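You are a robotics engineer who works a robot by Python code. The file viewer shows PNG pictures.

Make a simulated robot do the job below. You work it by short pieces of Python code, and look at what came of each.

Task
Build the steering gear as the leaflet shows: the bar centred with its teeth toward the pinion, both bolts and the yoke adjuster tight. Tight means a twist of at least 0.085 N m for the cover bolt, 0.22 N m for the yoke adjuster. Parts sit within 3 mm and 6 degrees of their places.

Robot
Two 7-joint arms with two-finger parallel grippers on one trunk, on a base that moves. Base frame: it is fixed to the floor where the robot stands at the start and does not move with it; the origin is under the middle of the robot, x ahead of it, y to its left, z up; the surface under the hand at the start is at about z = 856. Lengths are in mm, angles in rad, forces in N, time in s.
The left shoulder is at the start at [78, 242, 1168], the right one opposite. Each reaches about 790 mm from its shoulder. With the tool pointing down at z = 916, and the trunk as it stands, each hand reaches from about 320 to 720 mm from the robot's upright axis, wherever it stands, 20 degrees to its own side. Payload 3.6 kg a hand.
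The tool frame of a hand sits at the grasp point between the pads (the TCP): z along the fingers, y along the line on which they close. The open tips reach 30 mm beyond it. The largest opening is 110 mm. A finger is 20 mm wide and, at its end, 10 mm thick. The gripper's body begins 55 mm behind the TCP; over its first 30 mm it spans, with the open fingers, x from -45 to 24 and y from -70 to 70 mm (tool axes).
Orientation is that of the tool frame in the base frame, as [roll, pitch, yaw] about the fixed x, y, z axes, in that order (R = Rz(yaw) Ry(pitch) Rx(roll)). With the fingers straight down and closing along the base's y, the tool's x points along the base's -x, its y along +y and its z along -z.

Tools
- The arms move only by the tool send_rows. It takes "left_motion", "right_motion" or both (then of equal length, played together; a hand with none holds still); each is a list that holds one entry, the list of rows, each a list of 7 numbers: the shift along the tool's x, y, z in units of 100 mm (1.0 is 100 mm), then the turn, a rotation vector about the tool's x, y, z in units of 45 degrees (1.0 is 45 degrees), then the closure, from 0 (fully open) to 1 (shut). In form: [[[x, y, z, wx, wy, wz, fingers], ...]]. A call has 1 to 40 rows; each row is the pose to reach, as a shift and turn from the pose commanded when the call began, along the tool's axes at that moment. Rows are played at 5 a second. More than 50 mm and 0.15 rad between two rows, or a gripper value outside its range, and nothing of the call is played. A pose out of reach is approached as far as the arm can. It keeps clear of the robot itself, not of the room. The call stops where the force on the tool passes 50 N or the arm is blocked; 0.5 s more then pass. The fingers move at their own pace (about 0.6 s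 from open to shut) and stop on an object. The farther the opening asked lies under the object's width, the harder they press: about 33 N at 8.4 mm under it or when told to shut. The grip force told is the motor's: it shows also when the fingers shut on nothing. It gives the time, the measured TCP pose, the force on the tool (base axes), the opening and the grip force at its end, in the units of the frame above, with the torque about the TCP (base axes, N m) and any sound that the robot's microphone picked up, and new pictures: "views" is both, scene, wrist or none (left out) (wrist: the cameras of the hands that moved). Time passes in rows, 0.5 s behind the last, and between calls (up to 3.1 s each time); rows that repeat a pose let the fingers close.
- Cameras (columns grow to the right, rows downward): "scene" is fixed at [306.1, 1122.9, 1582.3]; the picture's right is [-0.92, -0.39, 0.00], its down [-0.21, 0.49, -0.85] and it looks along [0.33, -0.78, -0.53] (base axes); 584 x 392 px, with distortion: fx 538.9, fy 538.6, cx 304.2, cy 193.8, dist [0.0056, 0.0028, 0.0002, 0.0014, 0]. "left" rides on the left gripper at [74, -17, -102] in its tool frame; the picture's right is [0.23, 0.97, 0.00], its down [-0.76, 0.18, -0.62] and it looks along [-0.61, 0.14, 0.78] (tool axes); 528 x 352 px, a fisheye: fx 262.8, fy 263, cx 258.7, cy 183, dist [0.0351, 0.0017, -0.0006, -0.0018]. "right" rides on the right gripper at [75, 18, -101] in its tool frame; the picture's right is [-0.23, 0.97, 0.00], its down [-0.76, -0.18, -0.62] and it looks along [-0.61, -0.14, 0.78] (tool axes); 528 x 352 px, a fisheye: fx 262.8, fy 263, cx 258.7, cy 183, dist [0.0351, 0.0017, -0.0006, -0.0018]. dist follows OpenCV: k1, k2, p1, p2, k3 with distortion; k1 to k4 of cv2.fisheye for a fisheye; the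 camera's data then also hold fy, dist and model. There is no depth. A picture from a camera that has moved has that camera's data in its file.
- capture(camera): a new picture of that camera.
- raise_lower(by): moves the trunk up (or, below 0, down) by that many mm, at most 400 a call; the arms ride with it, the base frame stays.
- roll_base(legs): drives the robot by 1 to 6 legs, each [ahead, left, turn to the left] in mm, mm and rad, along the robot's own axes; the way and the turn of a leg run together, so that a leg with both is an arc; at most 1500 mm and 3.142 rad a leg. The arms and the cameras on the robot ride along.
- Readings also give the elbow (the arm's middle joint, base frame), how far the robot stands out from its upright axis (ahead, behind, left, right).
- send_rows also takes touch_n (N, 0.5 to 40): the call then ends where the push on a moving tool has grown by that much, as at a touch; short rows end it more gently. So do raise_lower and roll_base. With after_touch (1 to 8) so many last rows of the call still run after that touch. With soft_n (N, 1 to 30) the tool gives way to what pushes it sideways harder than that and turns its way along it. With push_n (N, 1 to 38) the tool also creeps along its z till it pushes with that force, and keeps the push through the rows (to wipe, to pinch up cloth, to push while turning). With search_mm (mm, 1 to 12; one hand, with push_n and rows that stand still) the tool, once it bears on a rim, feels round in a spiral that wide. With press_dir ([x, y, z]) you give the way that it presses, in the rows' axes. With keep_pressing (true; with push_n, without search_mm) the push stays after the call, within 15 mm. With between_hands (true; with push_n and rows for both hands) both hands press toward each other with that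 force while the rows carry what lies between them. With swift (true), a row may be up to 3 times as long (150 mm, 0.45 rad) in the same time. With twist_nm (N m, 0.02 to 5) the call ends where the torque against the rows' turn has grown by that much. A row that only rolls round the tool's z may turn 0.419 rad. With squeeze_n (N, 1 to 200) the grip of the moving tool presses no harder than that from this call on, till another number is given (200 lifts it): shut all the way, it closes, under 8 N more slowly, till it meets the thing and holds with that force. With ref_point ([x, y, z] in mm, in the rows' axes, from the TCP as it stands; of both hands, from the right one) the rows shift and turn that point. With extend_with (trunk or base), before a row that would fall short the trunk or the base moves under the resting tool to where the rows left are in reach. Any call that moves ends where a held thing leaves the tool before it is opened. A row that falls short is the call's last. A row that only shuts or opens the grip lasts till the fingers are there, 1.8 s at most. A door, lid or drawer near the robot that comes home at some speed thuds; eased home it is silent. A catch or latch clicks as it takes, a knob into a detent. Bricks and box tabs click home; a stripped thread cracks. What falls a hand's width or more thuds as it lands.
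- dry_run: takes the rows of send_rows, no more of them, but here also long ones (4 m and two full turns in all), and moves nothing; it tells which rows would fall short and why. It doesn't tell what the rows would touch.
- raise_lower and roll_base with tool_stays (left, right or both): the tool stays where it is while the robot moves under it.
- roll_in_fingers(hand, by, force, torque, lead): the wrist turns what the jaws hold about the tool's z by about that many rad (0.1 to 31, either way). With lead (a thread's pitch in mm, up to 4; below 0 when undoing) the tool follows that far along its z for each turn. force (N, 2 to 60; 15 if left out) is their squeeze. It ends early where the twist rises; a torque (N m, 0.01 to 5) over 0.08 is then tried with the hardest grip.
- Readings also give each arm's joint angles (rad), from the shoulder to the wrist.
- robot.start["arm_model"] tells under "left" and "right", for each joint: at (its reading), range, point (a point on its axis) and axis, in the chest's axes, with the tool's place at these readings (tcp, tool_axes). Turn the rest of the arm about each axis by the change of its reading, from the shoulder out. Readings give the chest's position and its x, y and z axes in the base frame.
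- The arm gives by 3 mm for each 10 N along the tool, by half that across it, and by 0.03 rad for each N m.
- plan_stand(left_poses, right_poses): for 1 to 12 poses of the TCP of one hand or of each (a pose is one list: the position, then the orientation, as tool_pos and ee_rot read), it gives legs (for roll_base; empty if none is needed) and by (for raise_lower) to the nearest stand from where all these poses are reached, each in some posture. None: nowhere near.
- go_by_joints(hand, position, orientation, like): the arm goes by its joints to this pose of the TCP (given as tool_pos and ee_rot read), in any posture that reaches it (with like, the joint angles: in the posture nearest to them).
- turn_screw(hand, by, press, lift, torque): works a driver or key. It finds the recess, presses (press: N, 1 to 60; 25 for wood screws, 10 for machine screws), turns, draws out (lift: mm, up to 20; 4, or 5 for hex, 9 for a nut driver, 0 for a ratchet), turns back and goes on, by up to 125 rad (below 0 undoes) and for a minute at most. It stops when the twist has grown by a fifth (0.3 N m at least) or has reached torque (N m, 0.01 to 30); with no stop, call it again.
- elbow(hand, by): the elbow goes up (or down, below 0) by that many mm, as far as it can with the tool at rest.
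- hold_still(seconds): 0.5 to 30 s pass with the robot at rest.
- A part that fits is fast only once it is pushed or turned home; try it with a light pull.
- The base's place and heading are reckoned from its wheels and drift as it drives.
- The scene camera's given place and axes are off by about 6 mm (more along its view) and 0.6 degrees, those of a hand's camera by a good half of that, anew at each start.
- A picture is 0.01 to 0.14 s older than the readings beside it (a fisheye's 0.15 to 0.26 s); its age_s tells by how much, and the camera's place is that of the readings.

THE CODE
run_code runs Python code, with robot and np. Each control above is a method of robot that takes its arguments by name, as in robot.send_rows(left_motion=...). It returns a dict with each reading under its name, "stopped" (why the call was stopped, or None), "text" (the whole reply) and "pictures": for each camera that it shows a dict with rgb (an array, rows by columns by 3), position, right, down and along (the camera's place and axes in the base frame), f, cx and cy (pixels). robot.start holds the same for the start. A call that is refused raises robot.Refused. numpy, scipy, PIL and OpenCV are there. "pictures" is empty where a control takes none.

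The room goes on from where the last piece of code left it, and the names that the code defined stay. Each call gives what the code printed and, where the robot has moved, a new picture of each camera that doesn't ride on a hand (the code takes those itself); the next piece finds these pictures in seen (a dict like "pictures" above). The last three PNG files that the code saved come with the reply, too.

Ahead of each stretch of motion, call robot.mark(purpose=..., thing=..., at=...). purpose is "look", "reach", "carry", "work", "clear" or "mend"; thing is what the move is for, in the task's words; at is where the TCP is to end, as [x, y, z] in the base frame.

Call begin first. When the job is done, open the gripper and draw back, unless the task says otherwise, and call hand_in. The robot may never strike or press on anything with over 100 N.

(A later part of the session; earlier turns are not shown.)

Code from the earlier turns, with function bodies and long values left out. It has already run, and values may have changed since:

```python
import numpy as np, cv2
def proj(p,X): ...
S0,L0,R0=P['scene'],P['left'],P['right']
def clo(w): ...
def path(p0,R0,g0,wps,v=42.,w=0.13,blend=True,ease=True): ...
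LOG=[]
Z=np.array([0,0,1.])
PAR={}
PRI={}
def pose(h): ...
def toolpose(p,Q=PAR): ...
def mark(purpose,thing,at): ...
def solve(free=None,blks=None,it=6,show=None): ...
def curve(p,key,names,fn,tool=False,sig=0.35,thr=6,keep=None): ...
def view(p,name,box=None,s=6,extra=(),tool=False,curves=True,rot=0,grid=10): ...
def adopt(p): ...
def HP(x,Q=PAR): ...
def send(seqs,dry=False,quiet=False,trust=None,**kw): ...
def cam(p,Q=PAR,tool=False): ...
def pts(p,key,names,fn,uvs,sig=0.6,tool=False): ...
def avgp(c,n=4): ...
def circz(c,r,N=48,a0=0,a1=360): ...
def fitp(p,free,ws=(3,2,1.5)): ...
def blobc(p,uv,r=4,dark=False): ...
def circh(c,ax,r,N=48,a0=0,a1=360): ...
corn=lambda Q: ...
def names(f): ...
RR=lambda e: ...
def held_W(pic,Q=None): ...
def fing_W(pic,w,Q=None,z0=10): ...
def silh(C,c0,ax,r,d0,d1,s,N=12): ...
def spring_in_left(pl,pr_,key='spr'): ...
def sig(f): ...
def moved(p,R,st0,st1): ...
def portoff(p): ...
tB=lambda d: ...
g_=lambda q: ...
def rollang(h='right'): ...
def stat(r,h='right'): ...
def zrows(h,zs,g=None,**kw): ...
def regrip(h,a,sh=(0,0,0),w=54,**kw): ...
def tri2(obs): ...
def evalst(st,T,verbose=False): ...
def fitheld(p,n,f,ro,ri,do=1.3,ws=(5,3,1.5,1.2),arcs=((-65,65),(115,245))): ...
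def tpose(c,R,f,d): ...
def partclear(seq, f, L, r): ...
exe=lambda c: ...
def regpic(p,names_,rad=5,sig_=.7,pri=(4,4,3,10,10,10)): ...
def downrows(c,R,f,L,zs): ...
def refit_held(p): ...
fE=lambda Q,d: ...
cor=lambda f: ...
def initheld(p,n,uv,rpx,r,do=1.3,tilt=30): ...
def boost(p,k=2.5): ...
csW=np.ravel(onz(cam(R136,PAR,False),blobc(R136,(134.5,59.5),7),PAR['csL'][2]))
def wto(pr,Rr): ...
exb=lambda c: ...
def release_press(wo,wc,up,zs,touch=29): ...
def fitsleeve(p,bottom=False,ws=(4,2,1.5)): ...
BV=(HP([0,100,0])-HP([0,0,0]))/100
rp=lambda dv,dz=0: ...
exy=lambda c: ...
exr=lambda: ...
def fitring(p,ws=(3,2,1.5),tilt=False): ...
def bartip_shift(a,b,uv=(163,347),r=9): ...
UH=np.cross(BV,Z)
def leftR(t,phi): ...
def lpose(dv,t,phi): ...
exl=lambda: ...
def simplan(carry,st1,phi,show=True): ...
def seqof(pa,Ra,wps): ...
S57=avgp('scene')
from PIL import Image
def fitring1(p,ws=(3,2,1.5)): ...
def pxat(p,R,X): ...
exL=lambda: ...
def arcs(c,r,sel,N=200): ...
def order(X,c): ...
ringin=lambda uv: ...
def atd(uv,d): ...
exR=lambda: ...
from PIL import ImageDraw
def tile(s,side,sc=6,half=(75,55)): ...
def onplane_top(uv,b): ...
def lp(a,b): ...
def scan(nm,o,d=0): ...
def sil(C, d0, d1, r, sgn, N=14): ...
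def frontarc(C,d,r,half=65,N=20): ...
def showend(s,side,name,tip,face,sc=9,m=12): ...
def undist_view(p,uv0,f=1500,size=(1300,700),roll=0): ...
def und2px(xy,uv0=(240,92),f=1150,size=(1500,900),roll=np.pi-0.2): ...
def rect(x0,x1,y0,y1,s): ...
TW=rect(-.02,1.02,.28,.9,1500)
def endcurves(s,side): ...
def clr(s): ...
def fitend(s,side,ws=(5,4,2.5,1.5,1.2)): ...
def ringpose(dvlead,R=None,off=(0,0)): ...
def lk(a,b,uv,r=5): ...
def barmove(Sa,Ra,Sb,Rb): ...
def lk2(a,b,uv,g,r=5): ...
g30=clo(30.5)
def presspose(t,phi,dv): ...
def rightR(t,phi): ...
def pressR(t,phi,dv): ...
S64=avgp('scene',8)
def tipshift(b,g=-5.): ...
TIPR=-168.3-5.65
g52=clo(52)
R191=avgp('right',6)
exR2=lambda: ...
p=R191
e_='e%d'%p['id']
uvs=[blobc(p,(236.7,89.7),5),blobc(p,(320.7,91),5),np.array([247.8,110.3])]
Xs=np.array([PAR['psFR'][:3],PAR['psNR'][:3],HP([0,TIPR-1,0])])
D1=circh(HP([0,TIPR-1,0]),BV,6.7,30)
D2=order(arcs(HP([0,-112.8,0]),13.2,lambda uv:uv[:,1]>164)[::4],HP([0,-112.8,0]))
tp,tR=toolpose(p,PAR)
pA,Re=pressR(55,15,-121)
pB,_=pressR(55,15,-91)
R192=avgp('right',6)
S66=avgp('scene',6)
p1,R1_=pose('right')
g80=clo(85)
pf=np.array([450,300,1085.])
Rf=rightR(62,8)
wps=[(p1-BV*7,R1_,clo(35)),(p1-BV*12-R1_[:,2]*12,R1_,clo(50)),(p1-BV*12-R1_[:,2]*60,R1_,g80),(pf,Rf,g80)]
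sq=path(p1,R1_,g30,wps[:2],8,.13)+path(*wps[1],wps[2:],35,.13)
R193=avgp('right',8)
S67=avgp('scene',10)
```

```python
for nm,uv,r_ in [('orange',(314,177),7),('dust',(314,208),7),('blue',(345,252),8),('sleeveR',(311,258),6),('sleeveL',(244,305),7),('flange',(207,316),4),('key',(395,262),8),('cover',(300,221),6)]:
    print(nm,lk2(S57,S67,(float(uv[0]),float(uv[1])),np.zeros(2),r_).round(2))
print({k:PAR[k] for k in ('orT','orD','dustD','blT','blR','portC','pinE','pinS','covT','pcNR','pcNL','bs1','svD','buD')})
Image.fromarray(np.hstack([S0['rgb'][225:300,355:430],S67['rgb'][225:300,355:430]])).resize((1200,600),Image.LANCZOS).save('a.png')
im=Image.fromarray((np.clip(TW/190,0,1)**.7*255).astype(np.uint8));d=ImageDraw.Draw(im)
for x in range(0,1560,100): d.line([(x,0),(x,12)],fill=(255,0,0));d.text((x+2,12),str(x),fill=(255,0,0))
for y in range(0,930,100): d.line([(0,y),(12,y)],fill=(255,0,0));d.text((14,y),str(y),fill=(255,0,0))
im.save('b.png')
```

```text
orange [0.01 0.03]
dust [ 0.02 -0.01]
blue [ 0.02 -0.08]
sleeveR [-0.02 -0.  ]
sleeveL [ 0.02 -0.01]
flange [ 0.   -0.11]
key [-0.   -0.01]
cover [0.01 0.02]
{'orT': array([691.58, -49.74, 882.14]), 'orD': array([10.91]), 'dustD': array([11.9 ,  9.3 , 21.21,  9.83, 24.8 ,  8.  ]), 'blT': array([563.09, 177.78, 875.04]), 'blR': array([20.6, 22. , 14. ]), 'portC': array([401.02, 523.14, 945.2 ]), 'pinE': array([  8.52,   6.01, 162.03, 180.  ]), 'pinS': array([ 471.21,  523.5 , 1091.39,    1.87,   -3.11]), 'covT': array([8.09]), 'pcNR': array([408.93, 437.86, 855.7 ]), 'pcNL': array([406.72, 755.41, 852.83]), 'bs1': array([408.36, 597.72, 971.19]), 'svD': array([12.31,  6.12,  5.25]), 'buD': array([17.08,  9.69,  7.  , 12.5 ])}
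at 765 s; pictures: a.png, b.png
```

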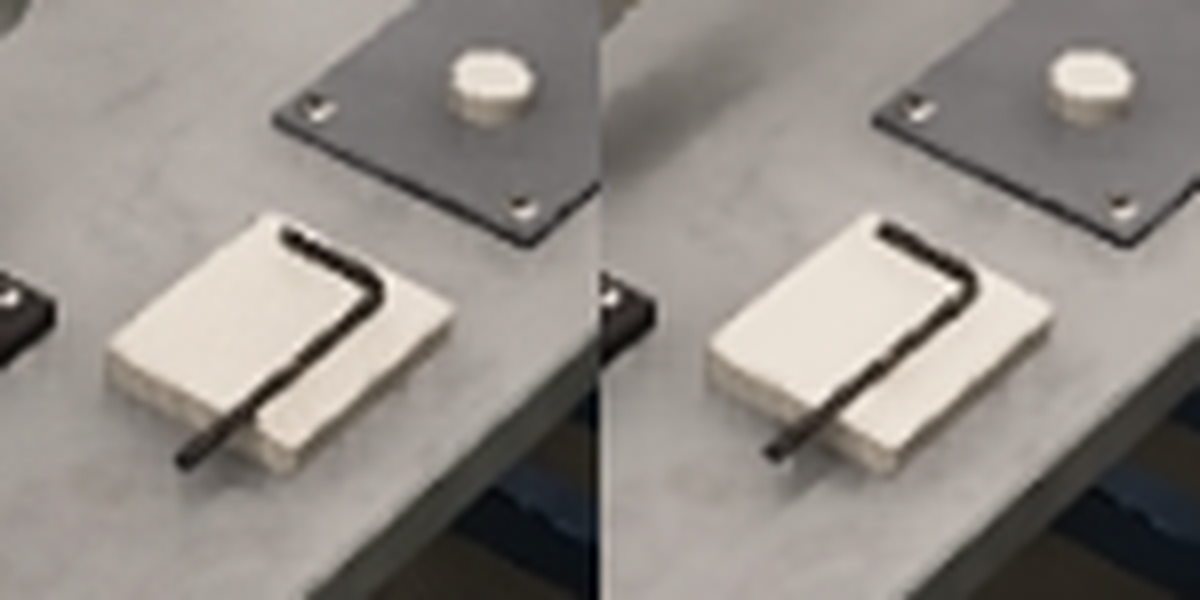

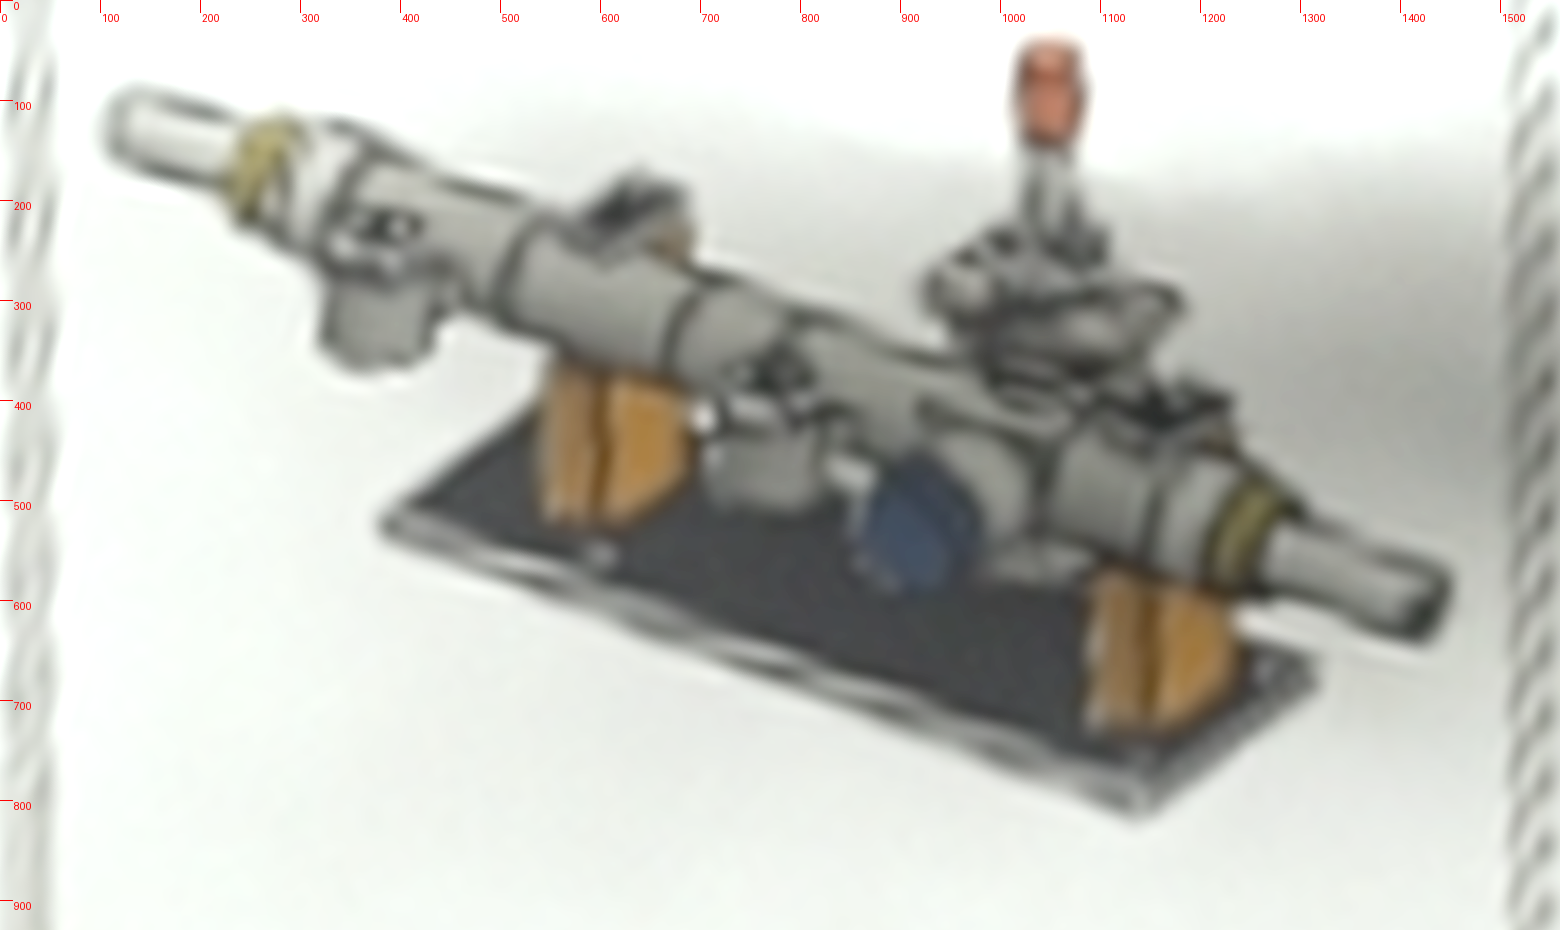

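```python
Xs=np.array([PAR['psNL'][:3],PAR['psNR'][:3],PAR['psFR'][:3],HP([0,308.9,0]),HP([0,-101.3,0]),[405.8,760.9,972],[409,597.9,972],csW,PAR['csR'][:3]])
us=np.array([(600,553),(1140,757),(1268,668),(268,174),(1238,528),(383,224),(772,375),(640,188),(1205,398)],float)
A_=np.c_[Xs,np.ones(len(Xs))];M_,*_=np.linalg.lstsq(A_,us,rcond=None);print((A_@M_-us).round(0).tolist(),M_[:3].round(2).tolist())
pj=lambda X:np.c_[X,np.ones(len(X))]@M_
im=Image.fromarray((np.clip(TW/190,0,1)**.7*255).astype(np.uint8));d=ImageDraw.Draw(im)
tl_,tr_=377.7-5.75,-168.3-5.75
cs=[circh(HP([0,tl_-1,0]),BV,12.5),circh(HP([0,tr_+1,0]),BV,12.5),circz(np.array([471.2,523.5,1096]),11),circz(np.array([471.2,523.5,1066]),11),circz(np.array([471.2,523.5,1015]),21),circz(np.array([405.8,760.9,972]),12.3),circz(np.array([409,597.9,972]),12.3),circh(np.array([386.5,523,945.3]),UH,21),circh(HP([0,315.4,0]),BV,20),circh(HP([0,-107.5,0]),BV,20)]
for c_ in cs: d.line([tuple(x) for x in pj(c_)],fill=(255,0,255),width=2)
im.save('a.png')
C=cam(S67,PAR,False);view(S67,'b.png',(285,155,365,275),9,extra=cs,curves=False)
```

```text
[[-7.0, 0.0], [-0.0, 2.0], [-0.0, -4.0], [12.0, 1.0], [18.0, 9.0], [-3.0, 1.0], [-2.0, -8.0], [-3.0, 4.0], [-14.0, -5.0]] [[1.65, -1.2], [-2.36, -0.9], [0.03, -2.43]]
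at 765 s; pictures: a.png, b.png
```

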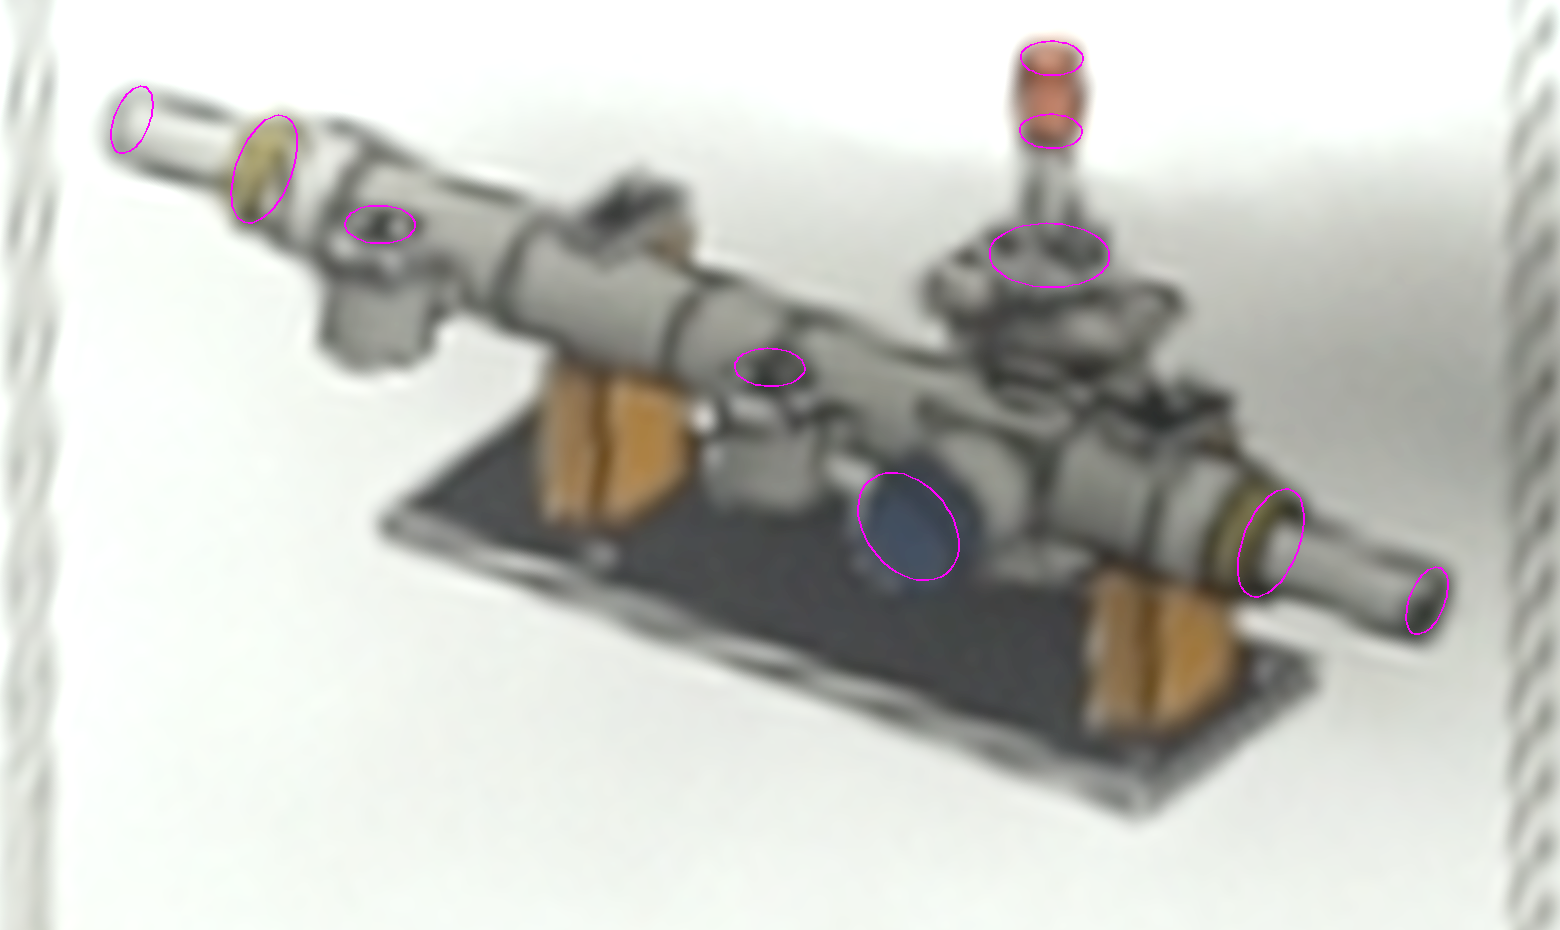

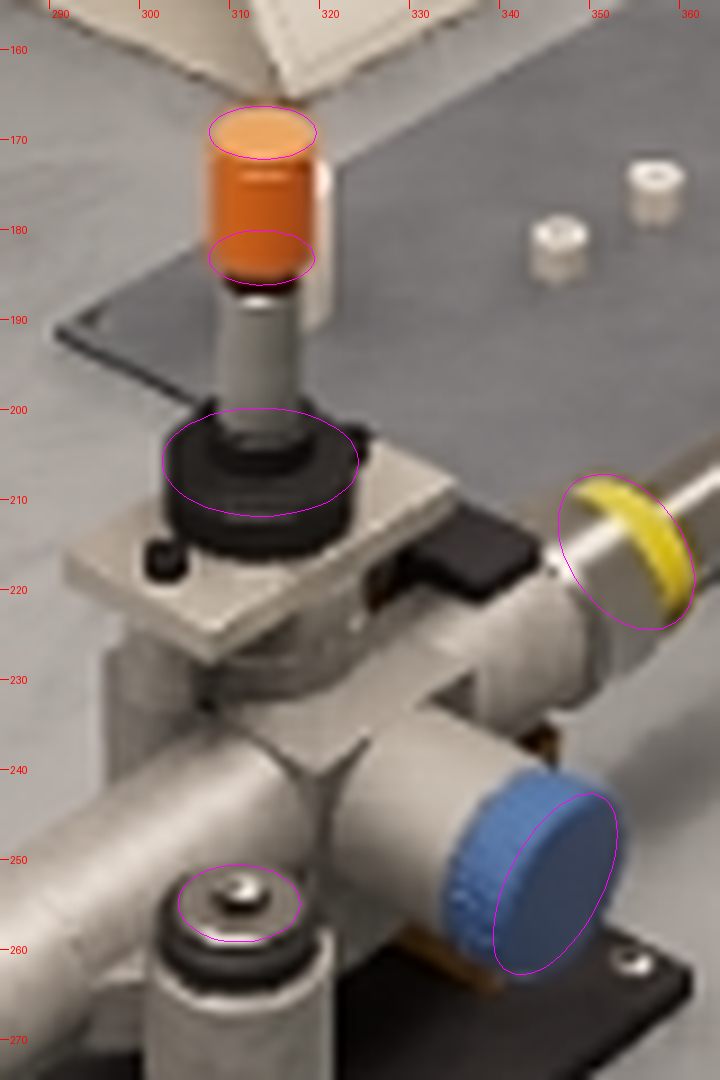

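Request:
hand_in()

```text
Handed in.
```

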